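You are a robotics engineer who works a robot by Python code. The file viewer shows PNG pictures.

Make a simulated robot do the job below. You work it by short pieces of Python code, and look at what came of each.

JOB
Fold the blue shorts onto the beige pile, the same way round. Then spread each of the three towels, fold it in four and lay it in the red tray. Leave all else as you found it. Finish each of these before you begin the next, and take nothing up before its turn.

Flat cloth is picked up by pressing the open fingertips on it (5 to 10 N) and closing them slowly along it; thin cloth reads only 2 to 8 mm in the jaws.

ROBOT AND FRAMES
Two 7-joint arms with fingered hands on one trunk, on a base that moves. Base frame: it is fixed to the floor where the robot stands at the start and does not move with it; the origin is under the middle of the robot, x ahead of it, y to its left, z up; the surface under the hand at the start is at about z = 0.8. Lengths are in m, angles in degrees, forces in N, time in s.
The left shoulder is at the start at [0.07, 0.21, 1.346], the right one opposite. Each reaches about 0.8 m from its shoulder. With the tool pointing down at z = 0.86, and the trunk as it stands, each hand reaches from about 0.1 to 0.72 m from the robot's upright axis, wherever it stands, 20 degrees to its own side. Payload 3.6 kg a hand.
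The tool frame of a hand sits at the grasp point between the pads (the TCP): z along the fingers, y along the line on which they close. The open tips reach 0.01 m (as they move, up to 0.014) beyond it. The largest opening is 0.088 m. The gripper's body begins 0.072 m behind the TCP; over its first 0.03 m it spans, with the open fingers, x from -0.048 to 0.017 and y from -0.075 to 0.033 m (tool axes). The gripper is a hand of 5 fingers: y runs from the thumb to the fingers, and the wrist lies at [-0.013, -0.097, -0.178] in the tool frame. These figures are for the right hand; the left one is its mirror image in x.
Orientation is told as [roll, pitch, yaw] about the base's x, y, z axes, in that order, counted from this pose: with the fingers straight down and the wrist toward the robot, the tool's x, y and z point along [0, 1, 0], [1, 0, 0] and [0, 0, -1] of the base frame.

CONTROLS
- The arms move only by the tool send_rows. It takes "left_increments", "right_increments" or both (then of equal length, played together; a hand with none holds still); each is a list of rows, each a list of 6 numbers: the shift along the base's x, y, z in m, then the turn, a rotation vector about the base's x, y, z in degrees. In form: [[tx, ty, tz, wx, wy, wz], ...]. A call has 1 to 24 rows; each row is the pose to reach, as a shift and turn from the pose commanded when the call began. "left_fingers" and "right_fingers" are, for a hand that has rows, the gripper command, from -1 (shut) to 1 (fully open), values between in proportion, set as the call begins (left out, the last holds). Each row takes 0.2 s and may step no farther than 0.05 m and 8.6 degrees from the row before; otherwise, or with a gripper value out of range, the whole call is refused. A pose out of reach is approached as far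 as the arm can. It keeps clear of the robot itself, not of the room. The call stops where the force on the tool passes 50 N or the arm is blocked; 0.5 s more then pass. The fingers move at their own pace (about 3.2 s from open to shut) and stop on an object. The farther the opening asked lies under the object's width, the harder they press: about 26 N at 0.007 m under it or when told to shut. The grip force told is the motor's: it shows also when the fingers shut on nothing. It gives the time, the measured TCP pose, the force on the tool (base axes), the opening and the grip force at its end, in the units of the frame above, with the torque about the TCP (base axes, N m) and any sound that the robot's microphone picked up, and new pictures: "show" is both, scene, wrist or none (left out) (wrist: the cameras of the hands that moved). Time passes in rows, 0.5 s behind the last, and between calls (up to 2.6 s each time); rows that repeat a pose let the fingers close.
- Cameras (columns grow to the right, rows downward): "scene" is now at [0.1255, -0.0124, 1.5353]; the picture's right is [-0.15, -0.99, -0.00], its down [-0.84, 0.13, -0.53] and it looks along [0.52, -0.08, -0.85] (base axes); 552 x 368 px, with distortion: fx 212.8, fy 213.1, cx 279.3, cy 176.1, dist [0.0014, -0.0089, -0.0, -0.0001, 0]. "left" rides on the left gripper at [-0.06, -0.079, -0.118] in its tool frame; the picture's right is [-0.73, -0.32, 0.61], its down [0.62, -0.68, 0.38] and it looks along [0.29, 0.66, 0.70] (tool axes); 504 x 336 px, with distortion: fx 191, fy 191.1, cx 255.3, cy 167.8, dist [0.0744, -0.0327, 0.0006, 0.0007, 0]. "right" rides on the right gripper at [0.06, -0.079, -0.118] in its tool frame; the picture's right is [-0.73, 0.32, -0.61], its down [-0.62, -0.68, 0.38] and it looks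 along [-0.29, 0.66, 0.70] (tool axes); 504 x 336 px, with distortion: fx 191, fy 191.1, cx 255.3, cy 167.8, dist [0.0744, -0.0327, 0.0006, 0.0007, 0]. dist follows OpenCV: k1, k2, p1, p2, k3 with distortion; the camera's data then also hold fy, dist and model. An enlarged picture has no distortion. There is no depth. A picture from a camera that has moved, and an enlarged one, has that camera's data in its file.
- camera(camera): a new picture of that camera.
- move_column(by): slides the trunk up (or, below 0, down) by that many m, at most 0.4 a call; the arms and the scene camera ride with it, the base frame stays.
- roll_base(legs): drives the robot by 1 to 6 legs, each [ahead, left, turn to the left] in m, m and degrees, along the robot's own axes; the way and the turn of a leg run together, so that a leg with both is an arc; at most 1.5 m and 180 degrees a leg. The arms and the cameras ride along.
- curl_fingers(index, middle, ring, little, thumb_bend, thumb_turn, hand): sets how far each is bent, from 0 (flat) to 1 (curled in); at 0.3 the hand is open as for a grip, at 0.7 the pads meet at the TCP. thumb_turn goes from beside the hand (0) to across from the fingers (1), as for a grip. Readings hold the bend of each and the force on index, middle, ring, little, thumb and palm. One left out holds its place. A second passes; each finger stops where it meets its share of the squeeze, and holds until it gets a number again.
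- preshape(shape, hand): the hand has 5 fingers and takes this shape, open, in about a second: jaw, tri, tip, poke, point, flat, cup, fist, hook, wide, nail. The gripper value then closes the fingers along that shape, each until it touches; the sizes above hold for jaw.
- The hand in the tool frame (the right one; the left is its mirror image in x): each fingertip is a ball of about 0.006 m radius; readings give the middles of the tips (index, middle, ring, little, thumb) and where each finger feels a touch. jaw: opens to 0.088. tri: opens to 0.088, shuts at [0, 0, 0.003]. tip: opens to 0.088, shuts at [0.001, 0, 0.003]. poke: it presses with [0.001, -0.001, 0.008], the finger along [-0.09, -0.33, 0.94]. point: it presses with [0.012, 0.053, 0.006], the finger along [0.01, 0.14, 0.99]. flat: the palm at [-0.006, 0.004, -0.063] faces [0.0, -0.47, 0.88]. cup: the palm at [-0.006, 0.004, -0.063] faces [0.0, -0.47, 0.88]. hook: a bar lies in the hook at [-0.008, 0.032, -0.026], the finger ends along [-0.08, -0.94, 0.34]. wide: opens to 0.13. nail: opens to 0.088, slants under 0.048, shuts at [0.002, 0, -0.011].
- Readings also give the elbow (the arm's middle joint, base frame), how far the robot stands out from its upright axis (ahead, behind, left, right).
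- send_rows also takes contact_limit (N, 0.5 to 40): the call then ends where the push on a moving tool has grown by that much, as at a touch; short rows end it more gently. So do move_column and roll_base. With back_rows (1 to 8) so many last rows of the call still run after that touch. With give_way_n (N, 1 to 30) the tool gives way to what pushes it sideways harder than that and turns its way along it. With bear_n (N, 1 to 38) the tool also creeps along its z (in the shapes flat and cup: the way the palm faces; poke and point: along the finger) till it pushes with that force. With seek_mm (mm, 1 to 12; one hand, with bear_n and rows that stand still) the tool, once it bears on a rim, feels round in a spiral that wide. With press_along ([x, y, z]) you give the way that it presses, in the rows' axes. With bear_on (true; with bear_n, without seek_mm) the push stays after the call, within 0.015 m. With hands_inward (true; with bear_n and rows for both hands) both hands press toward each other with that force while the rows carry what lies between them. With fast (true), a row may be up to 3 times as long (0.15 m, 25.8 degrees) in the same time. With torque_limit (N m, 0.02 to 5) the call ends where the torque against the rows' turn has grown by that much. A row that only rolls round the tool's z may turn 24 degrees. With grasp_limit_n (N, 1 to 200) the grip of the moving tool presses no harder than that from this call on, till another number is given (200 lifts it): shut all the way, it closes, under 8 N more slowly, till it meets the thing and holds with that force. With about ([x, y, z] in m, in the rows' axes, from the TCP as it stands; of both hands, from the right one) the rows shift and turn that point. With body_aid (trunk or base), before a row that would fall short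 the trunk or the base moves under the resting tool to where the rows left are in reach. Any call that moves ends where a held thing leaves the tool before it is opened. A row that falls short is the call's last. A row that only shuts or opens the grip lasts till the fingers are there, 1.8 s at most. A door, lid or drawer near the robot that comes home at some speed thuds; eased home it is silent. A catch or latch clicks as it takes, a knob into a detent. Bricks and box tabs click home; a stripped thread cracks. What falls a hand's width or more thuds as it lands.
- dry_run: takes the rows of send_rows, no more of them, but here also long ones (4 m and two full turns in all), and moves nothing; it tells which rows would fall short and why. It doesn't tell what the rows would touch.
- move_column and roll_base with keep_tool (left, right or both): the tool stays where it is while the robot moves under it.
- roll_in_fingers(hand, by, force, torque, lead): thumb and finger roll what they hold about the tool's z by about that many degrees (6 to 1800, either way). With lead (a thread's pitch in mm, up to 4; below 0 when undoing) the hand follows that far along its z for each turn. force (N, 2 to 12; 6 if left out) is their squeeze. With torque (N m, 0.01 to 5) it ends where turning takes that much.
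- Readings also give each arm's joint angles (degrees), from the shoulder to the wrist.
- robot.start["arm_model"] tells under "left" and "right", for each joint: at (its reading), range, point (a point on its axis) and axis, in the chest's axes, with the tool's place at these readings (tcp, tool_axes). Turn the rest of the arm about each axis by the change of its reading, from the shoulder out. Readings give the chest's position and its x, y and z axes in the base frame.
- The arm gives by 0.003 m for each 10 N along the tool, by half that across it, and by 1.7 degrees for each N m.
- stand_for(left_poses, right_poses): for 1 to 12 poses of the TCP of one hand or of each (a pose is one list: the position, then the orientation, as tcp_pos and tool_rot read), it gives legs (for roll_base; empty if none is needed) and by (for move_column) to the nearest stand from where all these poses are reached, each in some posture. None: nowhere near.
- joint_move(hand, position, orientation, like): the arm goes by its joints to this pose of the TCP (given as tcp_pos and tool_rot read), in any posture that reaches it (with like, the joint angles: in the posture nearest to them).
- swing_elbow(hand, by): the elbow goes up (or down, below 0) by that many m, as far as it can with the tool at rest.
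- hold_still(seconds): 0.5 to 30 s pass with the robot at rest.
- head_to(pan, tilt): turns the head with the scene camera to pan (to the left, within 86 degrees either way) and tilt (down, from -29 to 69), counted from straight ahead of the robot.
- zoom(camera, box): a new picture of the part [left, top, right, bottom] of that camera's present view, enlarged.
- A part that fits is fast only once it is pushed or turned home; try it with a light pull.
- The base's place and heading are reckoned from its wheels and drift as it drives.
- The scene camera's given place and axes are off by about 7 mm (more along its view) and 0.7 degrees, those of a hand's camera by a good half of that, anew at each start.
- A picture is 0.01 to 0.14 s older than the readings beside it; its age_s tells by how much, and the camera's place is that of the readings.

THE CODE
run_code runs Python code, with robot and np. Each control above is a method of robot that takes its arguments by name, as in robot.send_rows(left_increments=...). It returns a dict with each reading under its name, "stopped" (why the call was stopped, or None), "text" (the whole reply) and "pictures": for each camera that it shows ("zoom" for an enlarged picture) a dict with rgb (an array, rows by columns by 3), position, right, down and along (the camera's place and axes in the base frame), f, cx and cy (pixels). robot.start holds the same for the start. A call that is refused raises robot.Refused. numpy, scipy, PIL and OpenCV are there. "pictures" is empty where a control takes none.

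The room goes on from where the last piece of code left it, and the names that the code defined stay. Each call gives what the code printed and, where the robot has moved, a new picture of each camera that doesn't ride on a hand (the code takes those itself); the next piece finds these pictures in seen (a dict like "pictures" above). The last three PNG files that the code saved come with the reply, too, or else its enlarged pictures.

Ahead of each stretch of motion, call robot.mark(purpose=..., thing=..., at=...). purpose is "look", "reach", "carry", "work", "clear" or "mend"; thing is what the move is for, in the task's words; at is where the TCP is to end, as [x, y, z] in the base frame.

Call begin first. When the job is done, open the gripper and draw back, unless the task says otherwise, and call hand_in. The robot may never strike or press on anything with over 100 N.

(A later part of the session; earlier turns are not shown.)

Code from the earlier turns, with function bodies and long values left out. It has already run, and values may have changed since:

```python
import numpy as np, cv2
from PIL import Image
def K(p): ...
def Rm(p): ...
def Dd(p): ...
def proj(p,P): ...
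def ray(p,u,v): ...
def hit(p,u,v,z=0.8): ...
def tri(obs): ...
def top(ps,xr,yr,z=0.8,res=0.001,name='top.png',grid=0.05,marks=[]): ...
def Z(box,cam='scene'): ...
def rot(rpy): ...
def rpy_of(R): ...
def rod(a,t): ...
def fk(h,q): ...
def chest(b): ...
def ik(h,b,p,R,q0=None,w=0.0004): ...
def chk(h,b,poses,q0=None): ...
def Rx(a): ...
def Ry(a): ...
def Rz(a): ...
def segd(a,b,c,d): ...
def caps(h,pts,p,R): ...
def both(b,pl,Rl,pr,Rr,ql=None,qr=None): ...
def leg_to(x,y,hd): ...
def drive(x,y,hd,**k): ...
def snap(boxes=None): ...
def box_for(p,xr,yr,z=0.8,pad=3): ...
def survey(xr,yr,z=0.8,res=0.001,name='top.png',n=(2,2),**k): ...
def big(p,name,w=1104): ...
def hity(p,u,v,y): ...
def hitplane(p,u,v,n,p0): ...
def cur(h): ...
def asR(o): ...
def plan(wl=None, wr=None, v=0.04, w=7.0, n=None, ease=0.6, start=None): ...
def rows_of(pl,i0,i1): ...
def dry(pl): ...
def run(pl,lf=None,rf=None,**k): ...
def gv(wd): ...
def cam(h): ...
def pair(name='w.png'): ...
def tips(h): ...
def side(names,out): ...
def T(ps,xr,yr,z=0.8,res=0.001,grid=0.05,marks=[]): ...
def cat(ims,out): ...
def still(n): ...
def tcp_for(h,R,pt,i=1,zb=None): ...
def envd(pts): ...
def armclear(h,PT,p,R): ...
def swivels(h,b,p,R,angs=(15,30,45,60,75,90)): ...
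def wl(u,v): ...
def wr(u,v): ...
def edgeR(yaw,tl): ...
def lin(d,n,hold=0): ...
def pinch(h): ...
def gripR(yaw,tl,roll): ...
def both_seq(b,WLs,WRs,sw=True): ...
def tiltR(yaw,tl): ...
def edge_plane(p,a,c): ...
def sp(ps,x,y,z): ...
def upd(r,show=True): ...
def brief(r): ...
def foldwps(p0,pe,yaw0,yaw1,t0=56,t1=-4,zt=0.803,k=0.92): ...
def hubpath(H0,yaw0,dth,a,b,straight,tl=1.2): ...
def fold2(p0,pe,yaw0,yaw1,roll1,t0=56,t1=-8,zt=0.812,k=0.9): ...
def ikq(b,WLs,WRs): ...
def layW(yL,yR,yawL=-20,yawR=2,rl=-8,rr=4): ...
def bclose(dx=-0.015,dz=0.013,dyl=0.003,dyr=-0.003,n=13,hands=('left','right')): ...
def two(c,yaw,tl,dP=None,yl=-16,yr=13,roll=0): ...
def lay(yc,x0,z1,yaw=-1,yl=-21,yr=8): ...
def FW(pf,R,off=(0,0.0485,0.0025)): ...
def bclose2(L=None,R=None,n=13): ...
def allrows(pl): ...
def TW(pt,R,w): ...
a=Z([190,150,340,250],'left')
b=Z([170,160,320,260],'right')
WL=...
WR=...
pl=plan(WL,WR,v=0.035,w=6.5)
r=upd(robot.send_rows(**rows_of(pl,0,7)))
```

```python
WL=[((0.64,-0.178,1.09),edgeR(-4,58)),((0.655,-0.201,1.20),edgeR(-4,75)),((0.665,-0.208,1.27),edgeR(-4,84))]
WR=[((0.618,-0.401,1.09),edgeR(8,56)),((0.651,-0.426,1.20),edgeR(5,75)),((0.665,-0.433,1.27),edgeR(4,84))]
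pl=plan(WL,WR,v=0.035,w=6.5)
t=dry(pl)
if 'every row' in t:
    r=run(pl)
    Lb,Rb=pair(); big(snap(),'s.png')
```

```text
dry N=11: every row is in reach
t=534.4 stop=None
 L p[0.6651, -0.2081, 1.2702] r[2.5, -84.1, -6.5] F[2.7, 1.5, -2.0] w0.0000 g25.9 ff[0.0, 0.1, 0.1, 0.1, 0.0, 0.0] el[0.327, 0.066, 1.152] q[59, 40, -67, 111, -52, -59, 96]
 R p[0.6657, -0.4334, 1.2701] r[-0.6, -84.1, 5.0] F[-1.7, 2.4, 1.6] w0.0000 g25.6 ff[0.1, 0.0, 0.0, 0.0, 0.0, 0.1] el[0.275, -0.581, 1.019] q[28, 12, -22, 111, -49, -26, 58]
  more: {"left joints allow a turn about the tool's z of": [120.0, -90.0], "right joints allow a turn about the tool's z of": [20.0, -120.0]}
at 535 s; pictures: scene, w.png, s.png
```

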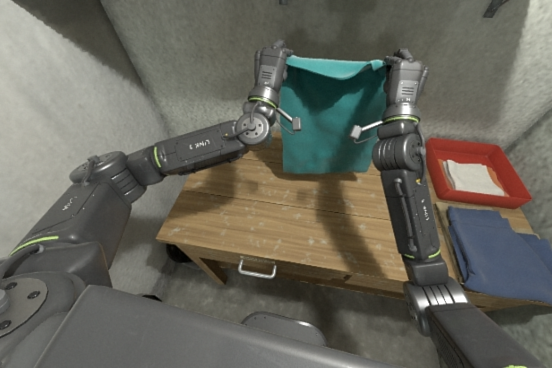

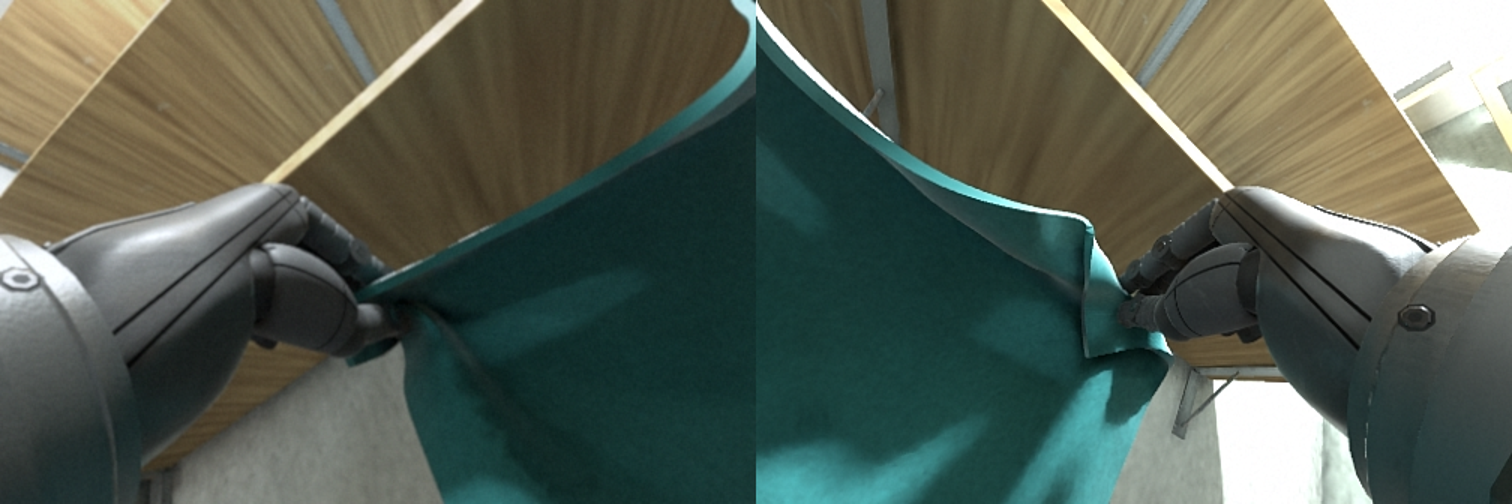

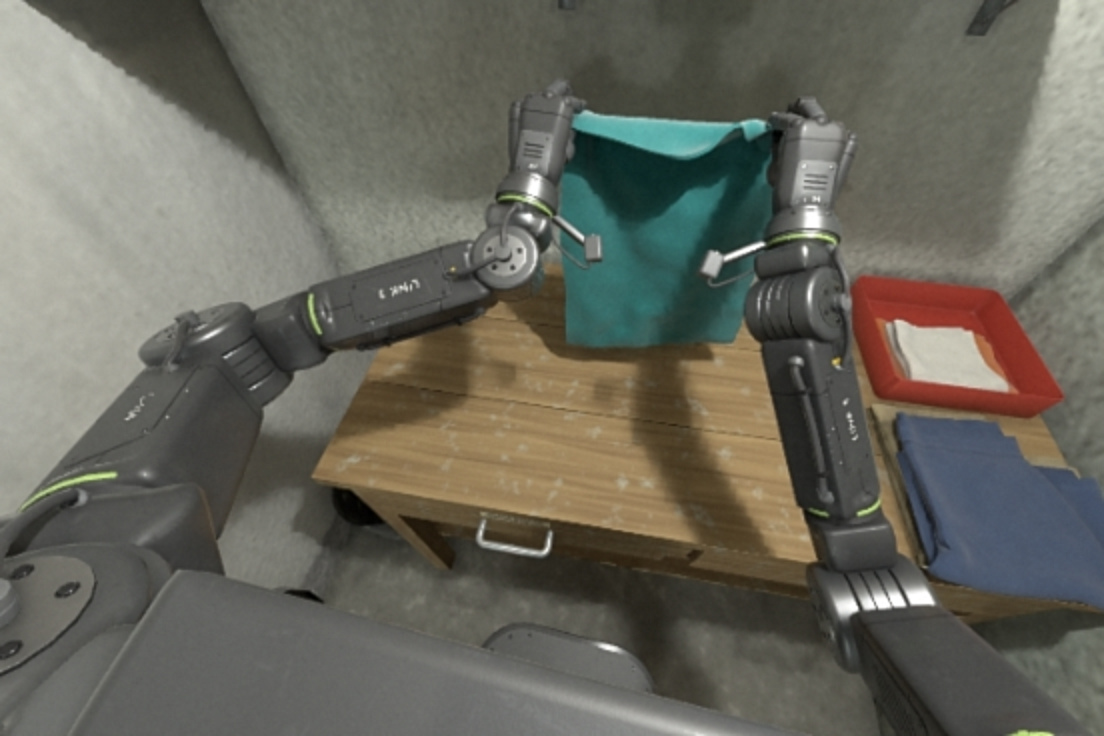

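```python
p=snap()
for u,v in [(566,343),(640,348),(735,341)]:
    print(np.round(hitplane(p,u/2,v/2,[1,0,0],[0.67,0,0]),3),np.round(hit(p,u/2,v/2,0.8),3))
z=Z([250,40,420,200]); big(z,'z.png')
```

```text
[ 0.67  -0.208  0.843] [ 0.704 -0.202  0.8  ]
[ 0.67  -0.345  0.864] [ 0.723 -0.349  0.8  ]
[ 0.67  -0.494  0.923] [ 0.782 -0.537  0.8  ]
at 538 s; pictures: z.png
```

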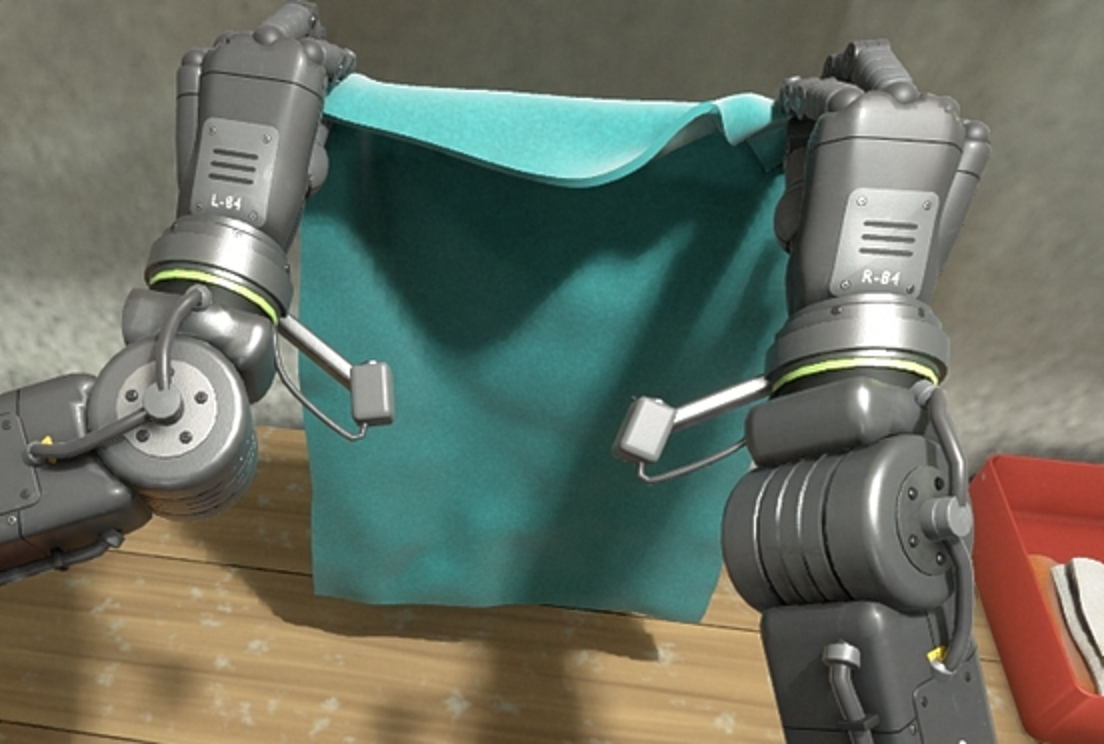

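```python
yl,yr=-0.187,-0.412
pts=[(0.75,1.262,80,80),(0.815,1.225,72,72),(0.765,1.18,66,64),(0.59,1.015,54,42),(0.46,0.895,45,22),(0.412,0.85,42,13),(0.402,0.822,40,10)]
WL=[((x,yl-(0.008 if i==0 else 0),z+(0.005 if i==6 else 0)),edgeR(-5,a)) for i,(x,z,a,b) in enumerate(pts)]
WR=[((x-0.003,yr-(0.008 if i==0 else 0),z-(0.004 if i==6 else 0)),edgeR(4+min(i,5)*0.6,b)) for i,(x,z,a,b) in enumerate(pts)]
pl=plan(WL,WR,v=0.036,w=6.5)
t=dry(pl)
for i in range(0,len(pl['left'][0]),2): print(i,np.round(pl['left'][0][i],3),np.round(pl['right'][0][i],3))
```

```text
dry N=24: every row is in reach
0 [ 0.665 -0.208  1.27 ] [ 0.666 -0.433  1.27 ]
2 [ 0.7   -0.202  1.269] [ 0.698 -0.428  1.269]
4 [ 0.747 -0.195  1.263] [ 0.744 -0.42   1.263]
6 [ 0.809 -0.188  1.235] [ 0.806 -0.413  1.235]
8 [ 0.776 -0.187  1.189] [ 0.773 -0.412  1.189]
10 [ 0.718 -0.187  1.137] [ 0.715 -0.412  1.137]
12 [ 0.66  -0.187  1.081] [ 0.657 -0.412  1.081]
14 [ 0.602 -0.187  1.026] [ 0.599 -0.412  1.026]
16 [ 0.545 -0.187  0.974] [ 0.542 -0.412  0.974]
18 [ 0.493 -0.187  0.926] [ 0.49  -0.412  0.926]
20 [ 0.447 -0.187  0.884] [ 0.444 -0.412  0.884]
22 [ 0.412 -0.187  0.85 ] [ 0.409 -0.412  0.85 ]
24 [ 0.402 -0.187  0.827] [ 0.399 -0.412  0.818]
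at 539 s; pictures: scene
```

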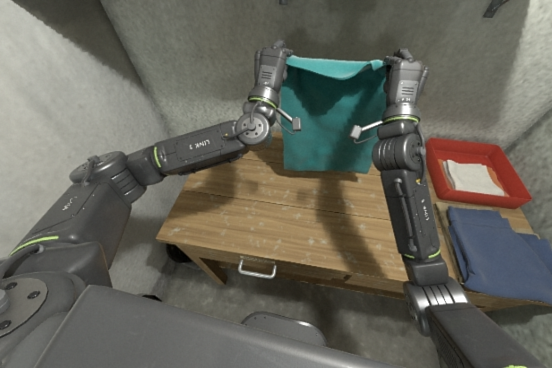

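```python
robot.mark(purpose="work",thing="teal towel",at=[0.40,-0.30,0.82])
r=upd(robot.send_rows(**rows_of(pl,0,20)))
Lb,Rb=pair(); big(snap(),'s.png')
ps,raw=survey((0.3,0.95),(-0.6,-0.05))
```

```text
t=543.6 stop=None
 L p[0.4469, -0.1877, 0.8837] r[0.0, -44.3, -5.1] F[1.2, 0.5, -0.2] w0.0000 g26.1 ff[0.0, 0.0, 0.0, 0.0, 0.0, 0.0] el[0.176, 0.1, 1.058] q[18, 48, -82, 117, -62, -69, 106]
 R p[0.4437, -0.412, 0.8839] r[-0.5, -19.8, 6.7] F[-0.6, 0.7, 0.7] w0.0000 g26.1 ff[0.1, 0.0, 0.1, 0.0, 0.0, 0.0] el[0.133, -0.686, 1.007] q[2, 34, -51, 125, -25, -65, 60]
  more: {"left joints allow a turn about the tool's z of": [240.0, -100.0], "right joints allow a turn about the tool's z of": [50.0, -280.0]}
at 544 s; pictures: scene, w.png, s.png, top.png
```

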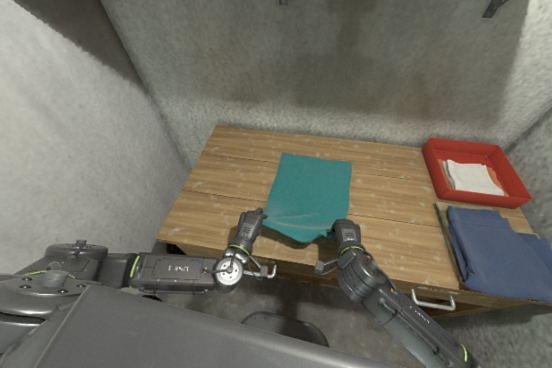

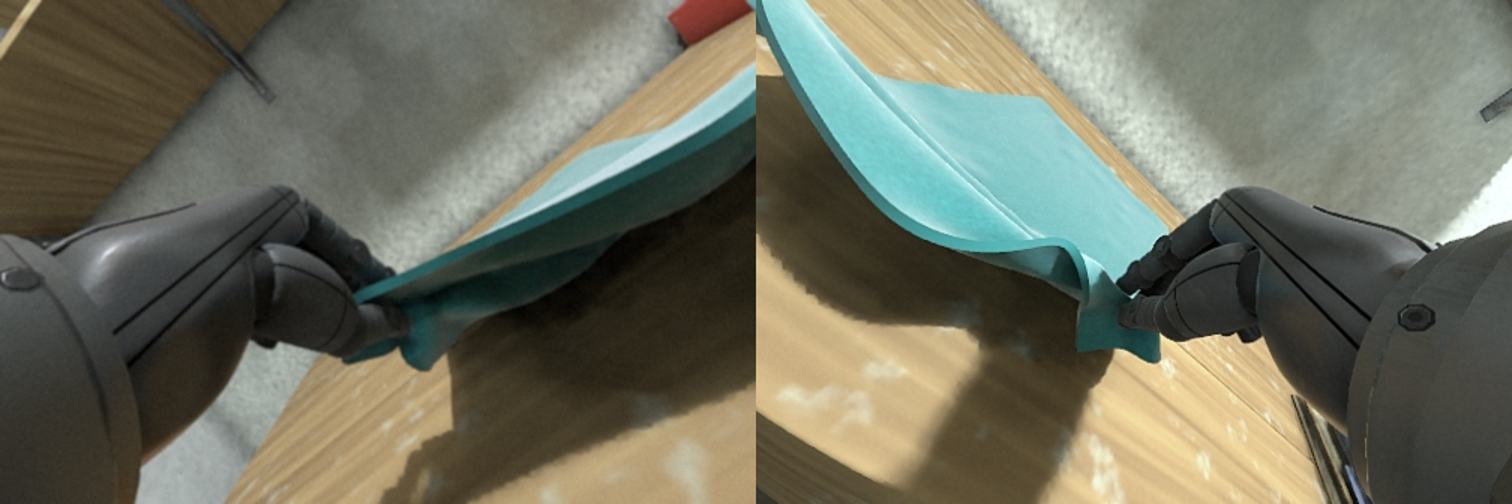

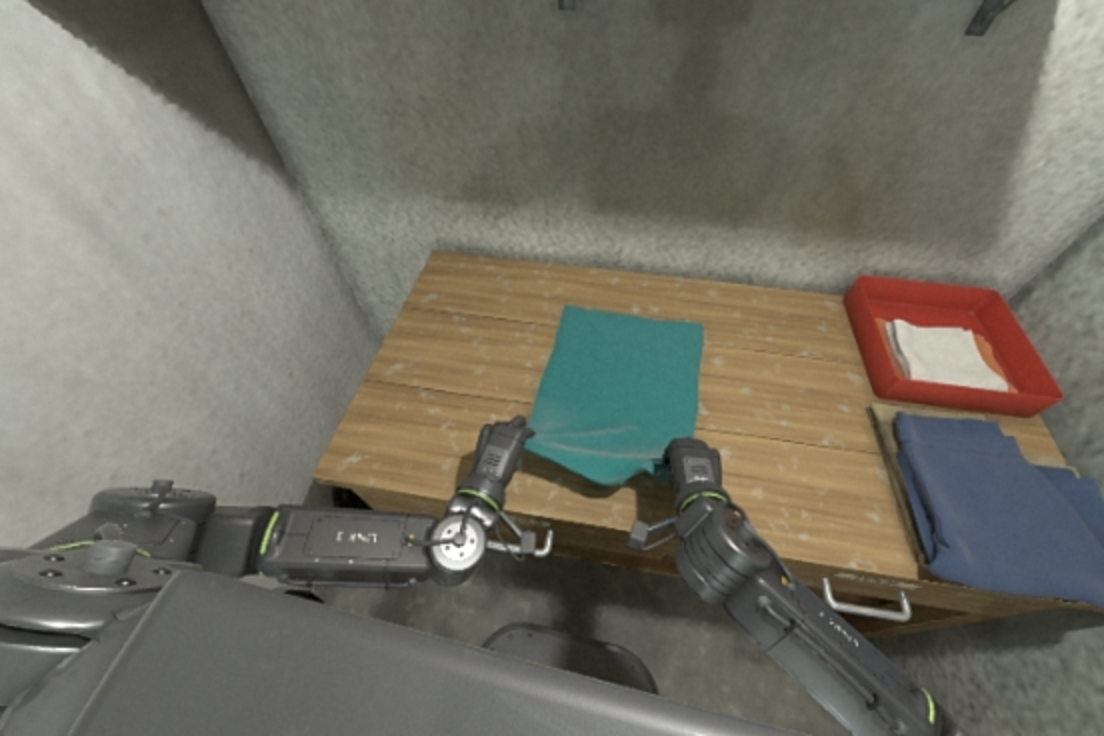

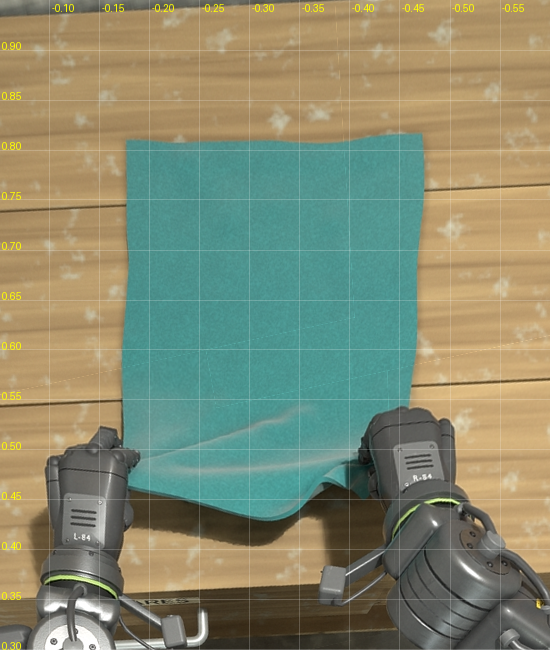

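```python
WL=[((0.415,-0.186,0.853),edgeR(-5,42)),((0.405,-0.186,0.826),edgeR(-5,40))]
WR=[((0.414,-0.413,0.853),edgeR(5,8)),((0.405,-0.414,0.818),edgeR(4,3))]
pl=plan(WL,WR,v=0.02,w=5)
t=dry(pl)
if 'every row' in t:
    r=run(pl)
    Lb,Rb=pair()
    ps,raw=survey((0.3,0.95),(-0.6,-0.05))
```

```text
dry N=5: every row is in reach
t=545.2 stop=None
 L p[0.4042, -0.1856, 0.8258] r[-0.2, -40.1, -4.9] F[1.6, 0.2, 0.3] w0.0000 g26.1 ff[0.1, 0.0, 0.0, 0.2, 0.0, 0.1] el[0.147, 0.09, 1.041] q[10, 46, -81, 110, -68, -68, 110]
 R p[0.4043, -0.4136, 0.818] r[0.4, -2.9, 3.8] F[-0.8, 0.5, 0.7] w0.0000 g25.9 ff[0.1, 0.0, 0.1, 0.1, 0.0, 0.0] el[0.133, -0.676, 1.001] q[2, 32, -52, 119, -12, -70, 59]
  more: {"left joints allow a turn about the tool's z of": [240.0, -100.0], "right joints allow a turn about the tool's z of": [40.0, -290.0]}
at 545 s; pictures: scene, w.png, top.png
```

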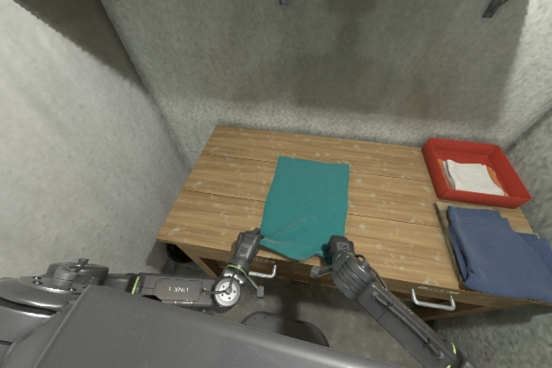

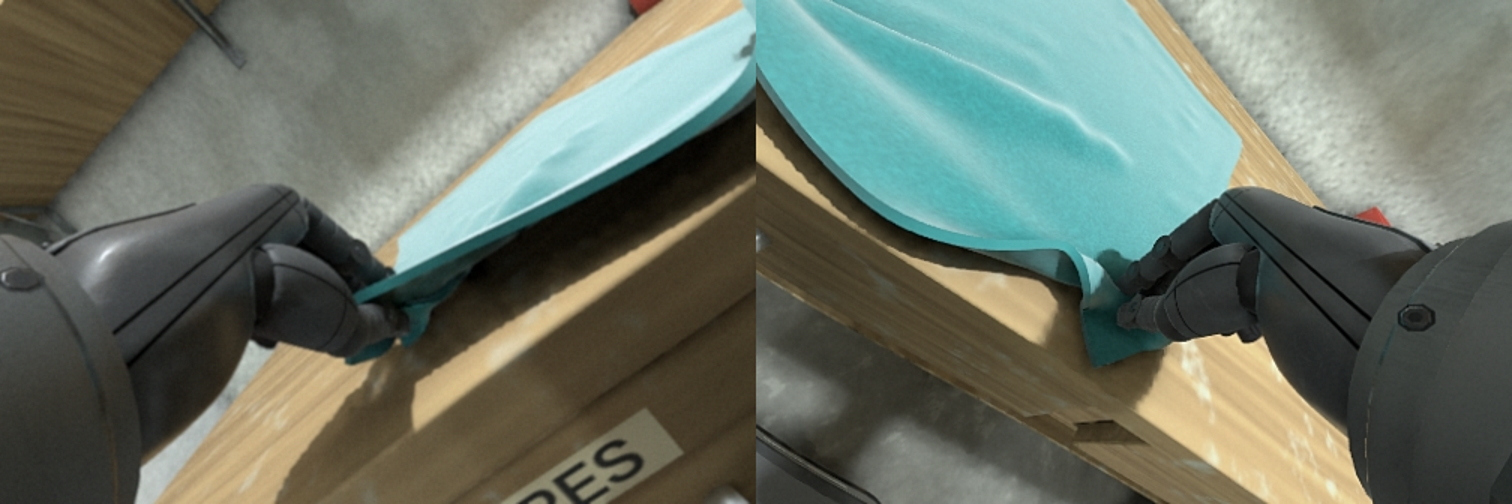

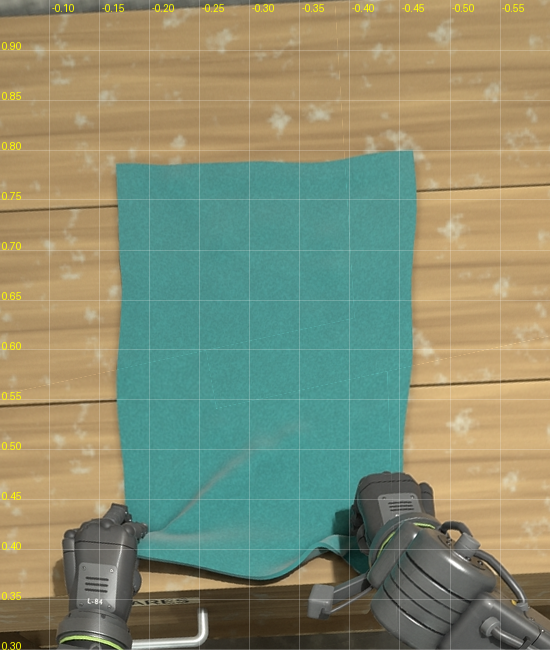

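```python
robot.mark(purpose="clear",thing="teal towel",at=[0.37,-0.30,0.87])
rl=[[0,0,0,0,0,0],[-0.001,0.001,0.001,0,0,0],[-0.004,0.003,0.002,0,0,0],[-0.010,0.007,0.004,0,0,0],[-0.019,0.012,0.006,0,0,0],[-0.030,0.017,0.008,0,0,0],[-0.042,0.021,0.012,0,0,0],[-0.054,0.024,0.020,0,0,0],[-0.062,0.025,0.032,0,0,0],[-0.065,0.025,0.045,0,0,0]]
rr=[[0,0,0,0,0,0],[0,0,0,0,0,0],[0,0,0,0,0,0],[0,-0.001,0,0,0,0],[0,-0.002,0.001,0,0,0],[0,-0.003,0.004,0,0,0],[-0.001,-0.004,0.012,0,-1,0],[-0.004,-0.005,0.026,0,-4,0],[-0.008,-0.006,0.042,0,-8,0],[-0.012,-0.006,0.054,0,-12,0]]
r=upd(robot.send_rows(left_increments=rl,right_increments=rr,left_fingers=gv(0.05),right_fingers=gv(0.05)))
Lb,Rb=pair()
ps,raw=survey((0.28,0.88),(-0.6,-0.05))
```

```text
t=549.2 stop=None
 L p[0.3394, -0.1602, 0.8706] r[-0.2, -40.0, -4.9] F[1.2, 0.8, -0.5] w0.0496 g0.1 ff[0.1, 0.0, 0.0, 0.0, 0.0, 0.0] el[0.087, 0.124, 1.072] q[-7, 55, -72, 124, -76, -68, 107]
 R p[0.3921, -0.4195, 0.8727] r[-0.5, -14.7, 4.0] F[0.2, 1.0, -0.1] w0.0508 g0.1 ff[0.0, 0.0, 0.0, 0.0, 0.1, 0.0] el[0.106, -0.694, 1.01] q[-4, 36, -52, 130, -27, -71, 62]
  more: {"left joints allow a turn about the tool's z of": [230.0, -100.0], "right joints allow a turn about the tool's z of": [50.0, -280.0]}
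at 549 s; pictures: scene, w.png, top.png
```

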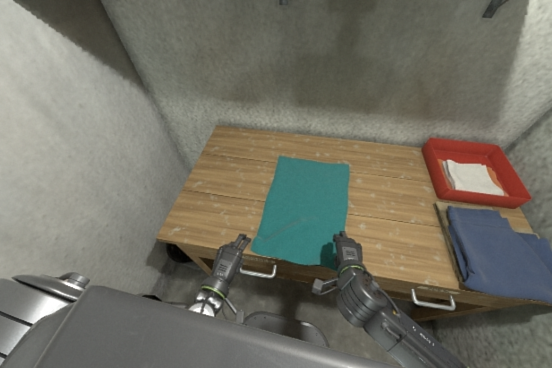

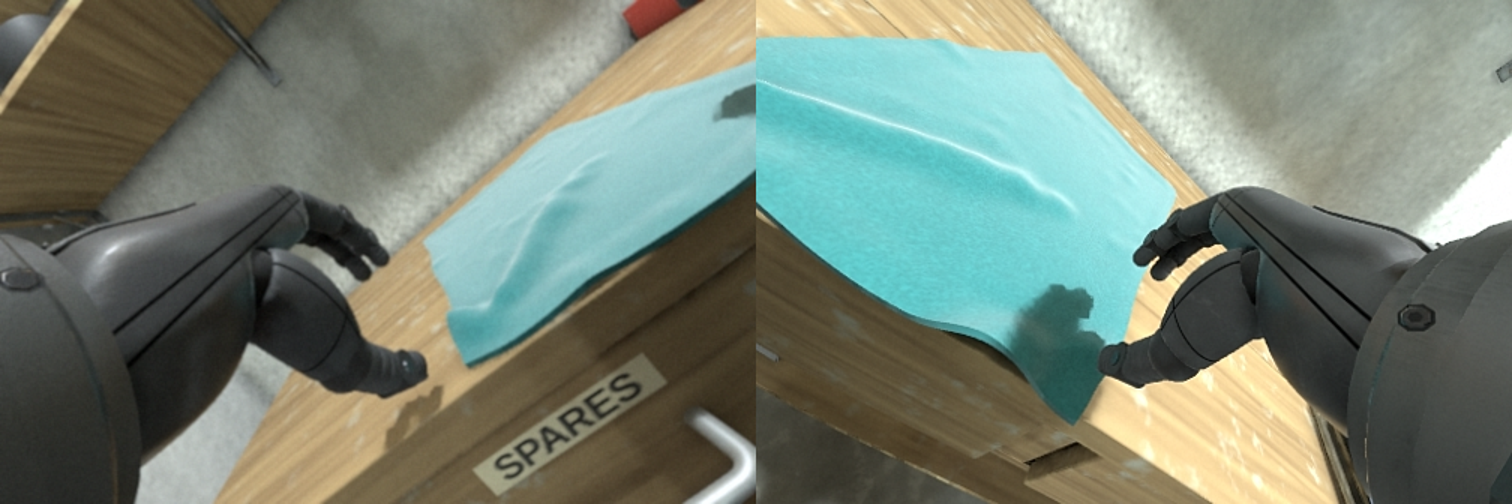

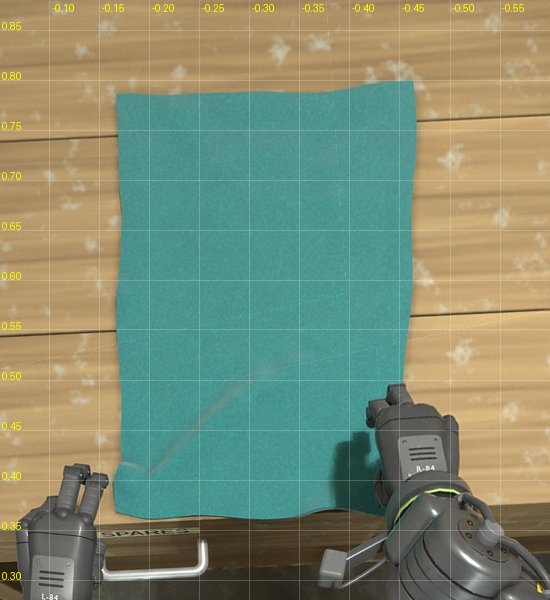

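```python
RL=edgeR(-9,28);RR=edgeR(9,26)
WL=[FW((0.400,-0.195,0.85),edgeR(-8,31)),FW((0.403,-0.205,0.815),RL)]
WR=[FW((0.408,-0.42,0.855),edgeR(8,23)),FW((0.406,-0.422,0.815),RR)]
pl=plan(WL,WR,v=0.016,w=4)
t=dry(pl)
for h in ('left','right'):
    P,R=pl[h]
    for i in range(len(P)):
        w=min(0.088,0.05+i*0.2*0.0275)
        print(h,i,np.round(P[i]+R[i]@np.array([0,-(w/2+0.006),0.003]),3),np.round(P[i]+R[i]@np.array([0,(w/2+0.006),0.003]),3))
```

```text
dry N=8: every row is in reach
left 0 [ 0.318 -0.158  0.848] [ 0.365 -0.162  0.888]
left 1 [ 0.318 -0.163  0.841] [ 0.371 -0.168  0.883]
left 2 [ 0.32  -0.169  0.832] [ 0.379 -0.176  0.875]
left 3 [ 0.322 -0.176  0.82 ] [ 0.387 -0.184  0.864]
left 4 [ 0.323 -0.182  0.808] [ 0.394 -0.192  0.852]
left 5 [ 0.321 -0.186  0.795] [ 0.398 -0.198  0.84 ]
left 6 [ 0.319 -0.189  0.783] [ 0.402 -0.202  0.829]
left 7 [ 0.317 -0.191  0.774] [ 0.404 -0.204  0.821]
left 8 [ 0.317 -0.191  0.768] [ 0.405 -0.205  0.815]
right 0 [ 0.363 -0.422  0.862] [ 0.423 -0.417  0.878]
right 1 [ 0.355 -0.423  0.857] [ 0.419 -0.418  0.876]
right 2 [ 0.344 -0.426  0.849] [ 0.413 -0.419  0.872]
right 3 [ 0.334 -0.428  0.838] [ 0.407 -0.42   0.865]
right 4 [ 0.326 -0.431  0.824] [ 0.403 -0.42   0.856]
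right 5 [ 0.323 -0.433  0.81 ] [ 0.404 -0.421  0.846]
right 6 [ 0.321 -0.434  0.794] [ 0.406 -0.421  0.834]
right 7 [ 0.319 -0.435  0.78 ] [ 0.408 -0.421  0.823]
right 8 [ 0.319 -0.436  0.771] [ 0.408 -0.422  0.815]
at 549 s; pictures: scene
```

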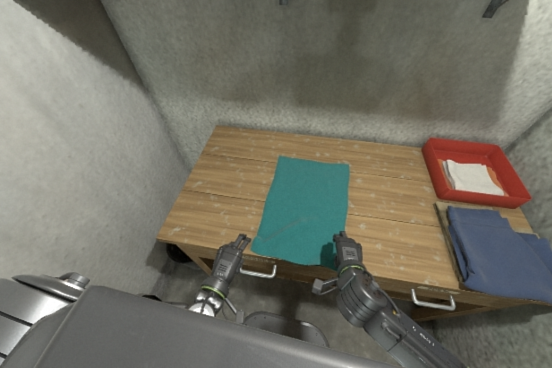

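```python
robot.mark(purpose="reach",thing="teal towel",at=[0.36,-0.31,0.79])
r=run(pl,lf=1,rf=1)
print(tips('left'),tips('right'))
Lb,Rb=pair()
ps,raw=survey((0.28,0.88),(-0.6,-0.05))
```

```text
t=551.8 stop=None
 L p[0.3597, -0.1984, 0.7948] r[-0.2, -28.1, -8.7] F[0.6, 0.6, 0.4] w0.0856 g0.0 ff[0.1, 0.0, 0.1, 0.0, 0.0, 0.0] el[0.107, 0.088, 1.035] q[-2, 45, -71, 113, -60, -58, 100]
 R p[0.3619, -0.429, 0.7959] r[0.1, -26.2, 8.8] F[-0.1, 1.4, 1.2] w0.0832 g0.0 ff[0.1, 0.0, 0.1, 0.0, 0.1, 0.0] el[0.063, -0.703, 1.019] q[-14, 38, -55, 114, -59, -49, 88]
  more: {"left joints allow a turn about the tool's z of": [120.0, -90.0], "right joints allow a turn about the tool's z of": [90.0, -120.0]}
[[ 0.4019 -0.2134  0.8161]
 [ 0.4061 -0.1982  0.8157]
 [ 0.3359 -0.1729  0.8331]
 [ 0.3341 -0.1642  0.8377]
 [ 0.3163 -0.1927  0.7703]] [[ 0.4051 -0.4152  0.8158]
 [ 0.4093 -0.4288  0.8154]
 [ 0.3398 -0.4539  0.8345]
 [ 0.3375 -0.4628  0.8389]
 [ 0.3169 -0.4359  0.7731]]
at 552 s; pictures: scene, w.png, top.png
```

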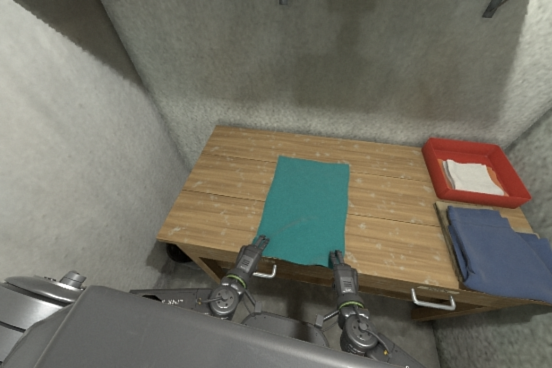

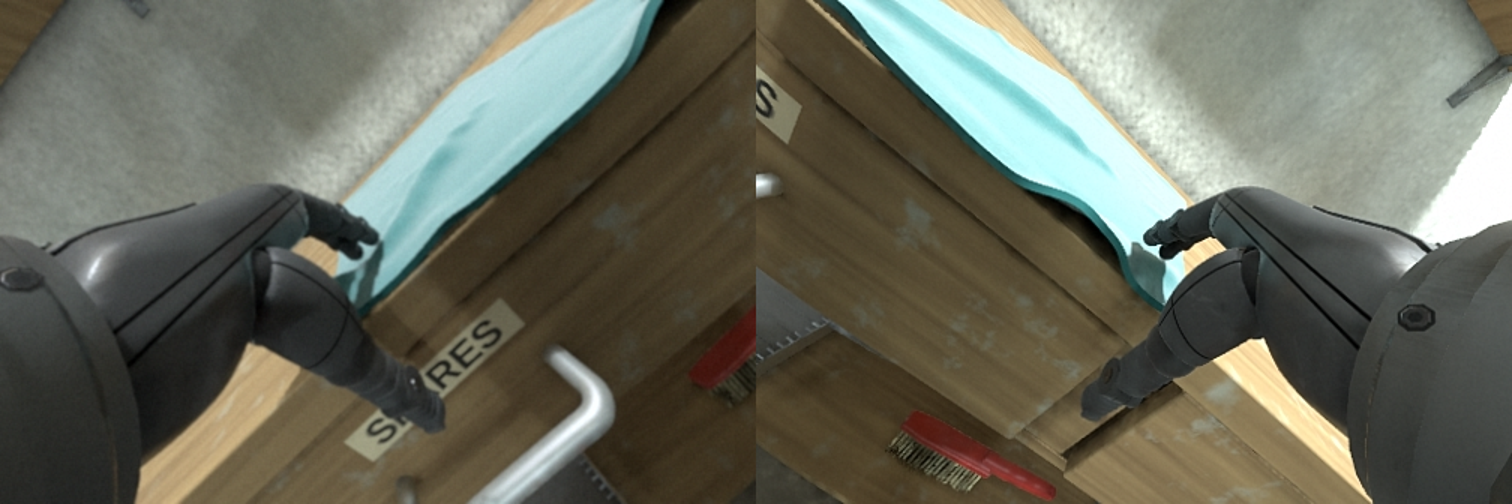

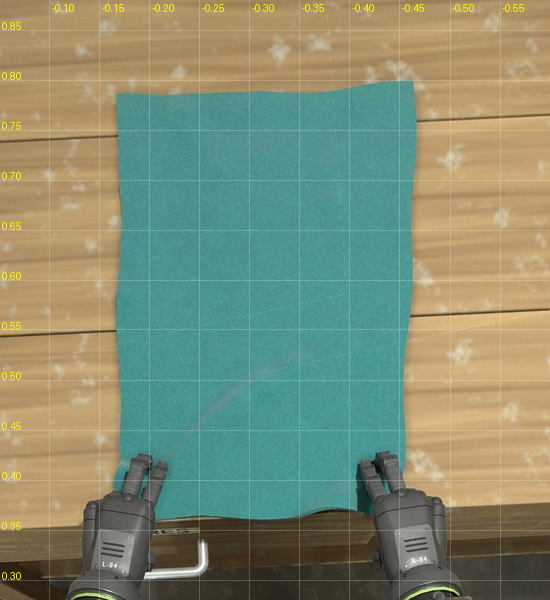

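```python
robot.mark(purpose="work",thing="teal towel",at=[0.325,-0.31,0.79])
fs=[0,0,0,0,0.08,0.22,0.4,0.6,0.78,0.92,1,1]
rl=[[-0.038*f,0.002*f,0,0,0,0] for f in fs]; rr=[[-0.030*f,-0.007*f,0,0,0,0] for f in fs]
r=upd(robot.send_rows(left_increments=rl,right_increments=rr,bear_n=3.5,press_along=[0,0,-1]))
print(tips('left'),tips('right'))
Lb,Rb=pair()
ps,raw=survey((0.28,0.88),(-0.6,-0.05))
```

```text
t=554.8 stop=None
 L p[0.3214, -0.1972, 0.7865] r[-0.2, -28.4, -8.7] F[2.9, 0.2, 4.5] w0.0864 g0.1 ff[0.0, 0.0, 0.0, 0.0, 0.0, 0.0] el[0.086, 0.089, 1.037] q[-6, 46, -73, 112, -67, -60, 104]
 R p[0.3324, -0.4359, 0.7904] r[0.1, -26.2, 8.8] F[0.3, 1.0, 1.8] w0.0832 g0.0 ff[0.0, 0.0, 0.1, 0.1, 0.0, 0.0] el[0.045, -0.709, 1.028] q[-18, 40, -55, 114, -65, -50, 92]
  more: {"left joints allow a turn about the tool's z of": [240.0, -100.0], "right joints allow a turn about the tool's z of": [90.0, -240.0]}
[[ 0.3651 -0.2115  0.8076]
 [ 0.3678 -0.1979  0.8075]
 [ 0.2975 -0.1716  0.8246]
 [ 0.2956 -0.163   0.8292]
 [ 0.2781 -0.1915  0.7617]] [[ 0.3756 -0.4221  0.8103]
 [ 0.3798 -0.4357  0.8099]
 [ 0.3103 -0.4608  0.829 ]
 [ 0.308  -0.4697  0.8334]
 [ 0.2874 -0.4428  0.7676]]
at 555 s; pictures: scene, w.png, top.png
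```

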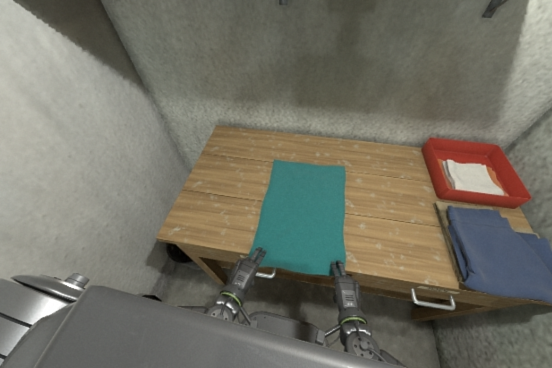

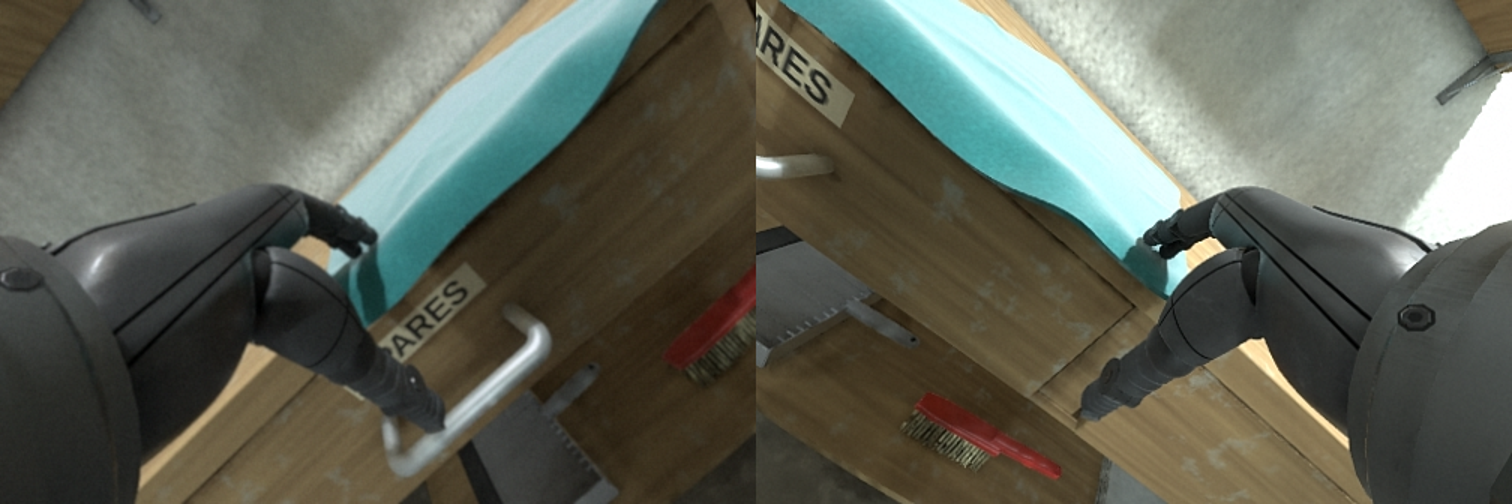

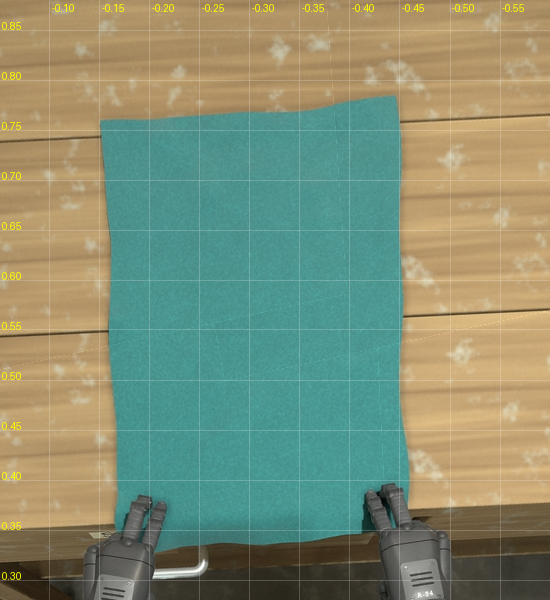

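```python
za=Z([190,0,490,240],'left');zb=Z([0,0,320,240],'right')
big(za,'a.png',1200);big(zb,'b.png',1200)
zs=Z([235,235,375,305]);big(zs,'c.png',1200)
print(za['rgb'].shape,zb['rgb'].shape,zs['rgb'].shape,za['position'],zb['position'])
```

```text
(332, 504, 3) (332, 504, 3) (372, 552, 3) [ 0.1877 -0.2366  0.8533] [ 0.2025 -0.3957  0.8613]
at 555 s; pictures: a.png, b.png, c.png
```

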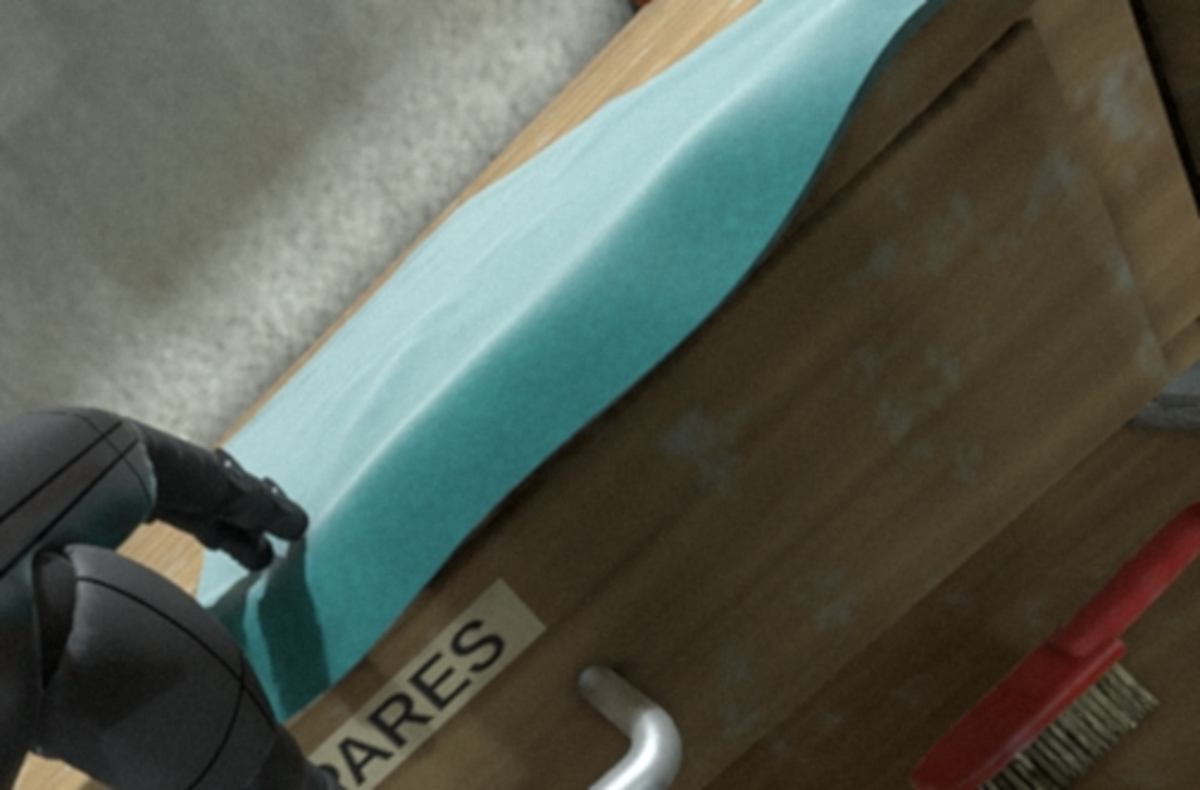

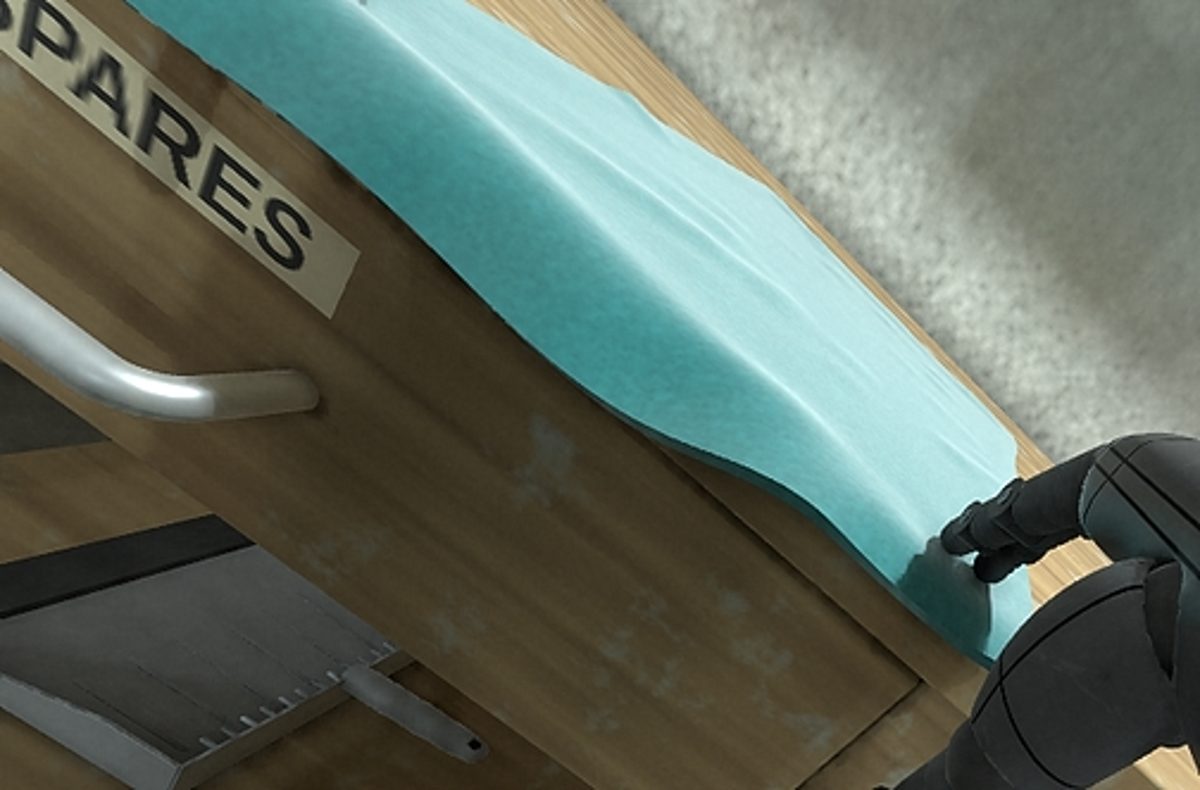

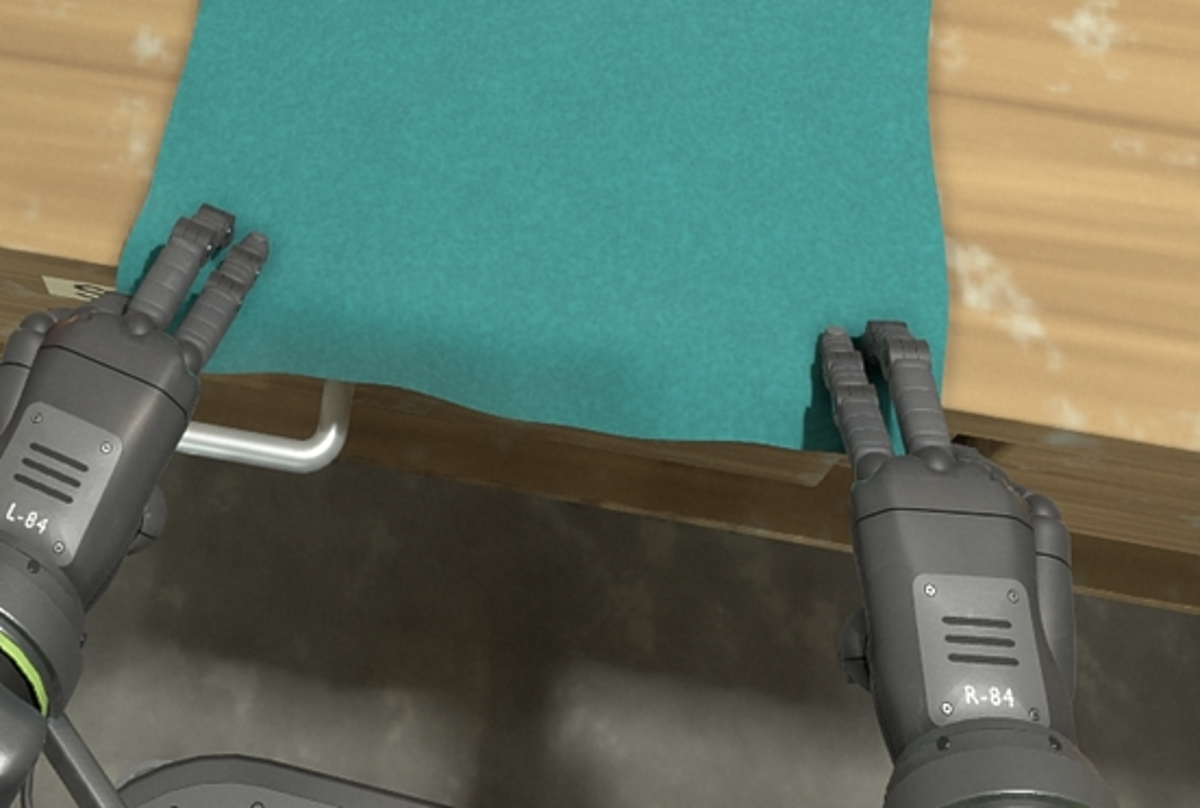

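```python
def prj(p,X):
    d=np.array(X)-np.array(p['position']); z=d@np.array(p['along'])
    return p['cx']+p['f']*(d@np.array(p['right']))/z, p['cy']+p['f']*(d@np.array(p['down']))/z
sc=552/1200
hemS=np.array([(120,370),(205,371),(280,373),(340,380),(410,390),(480,410),(560,425),(640,438),(720,440),(800,450),(850,453),(900,455),(940,457)])*sc
def hem3(p,u,v):
    d=ray(p,u,v);o=np.array(p['position']);best=None
    for t in np.arange(0.08,0.35,0.0005):
        X=o+d/np.linalg.norm(d)*t;a,b=prj(zs,X);e=abs(b-np.interp(a,hemS[:,0],hemS[:,1]))
        if best is None or e<best[0]:best=(e,X)
    return best[1]
s=504/1200
for u,v in [(287,720),(350,672),(455,552),(540,465),(700,325),(800,205),(870,70)]: print('L',np.round(hem3(za,u*s,v*s),3))
for u,v in [(130,5),(350,175),(560,370),(700,455),(800,510),(900,600),(988,664)]: print('R',np.round(hem3(zb,u*s,v*s),3))
```

```text
L [ 0.327 -0.178  0.783]
L [ 0.333 -0.198  0.778]
L [ 0.339 -0.239  0.781]
L [ 0.342 -0.269  0.781]
L [ 0.342 -0.319  0.78 ]
L [ 0.342 -0.352  0.786]
L [ 0.344 -0.379  0.798]
R [ 0.336 -0.216  0.781]
R [ 0.34  -0.262  0.784]
R [ 0.341 -0.321  0.782]
R [ 0.341 -0.358  0.791]
R [ 0.345 -0.384  0.797]
R [ 0.349 -0.42   0.796]
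R [ 0.354 -0.451  0.798]
at 555 s; pictures: none, as the robot has not moved
```

```python
robot.mark(purpose="work",thing="teal towel",at=[0.321,-0.436,0.788])
fs=[0,0,0.15,0.4,0.7,0.92,1]
r=upd(robot.send_rows(right_increments=[[-0.011*f,0,0,0,0,0] for f in fs],bear_n=5.5,press_along=[0,0,-1]))
print(tips('right'))
zb=Z([0,0,320,240],'right');big(zb,'b.png',1200)
zs=Z([235,235,375,305]);big(zs,'c.png',1200)
ps,raw=survey((0.28,0.88),(-0.6,-0.05))
```

```text
t=556.9 stop=None
 L p[0.3211, -0.1975, 0.7882] r[-0.3, -28.8, -8.6] F[2.4, 0.0, 7.8] w0.0856 g0.1 ff[0.1, 0.1, 0.1, 0.0, 0.0, 0.0] el[0.086, 0.089, 1.037] q[-6, 46, -73, 113, -68, -60, 104]
 R p[0.3211, -0.4361, 0.788] r[0.1, -26.5, 8.8] F[1.0, 1.3, 4.2] w0.0880 g0.0 ff[0.0, 0.1, 0.0, 0.1, 0.1, 0.1] el[0.038, -0.709, 1.029] q[-20, 40, -56, 114, -68, -50, 94]
  more: {"right joints allow a turn about the tool's z of": [90.0, -240.0]}
[[ 0.3653 -0.4216  0.8088]
 [ 0.3683 -0.4362  0.8078]
 [ 0.2988 -0.461   0.8265]
 [ 0.2965 -0.47    0.8309]
 [ 0.2762 -0.4429  0.7649]]
at 558 s; pictures: scene, b.png, c.png, top.png
```

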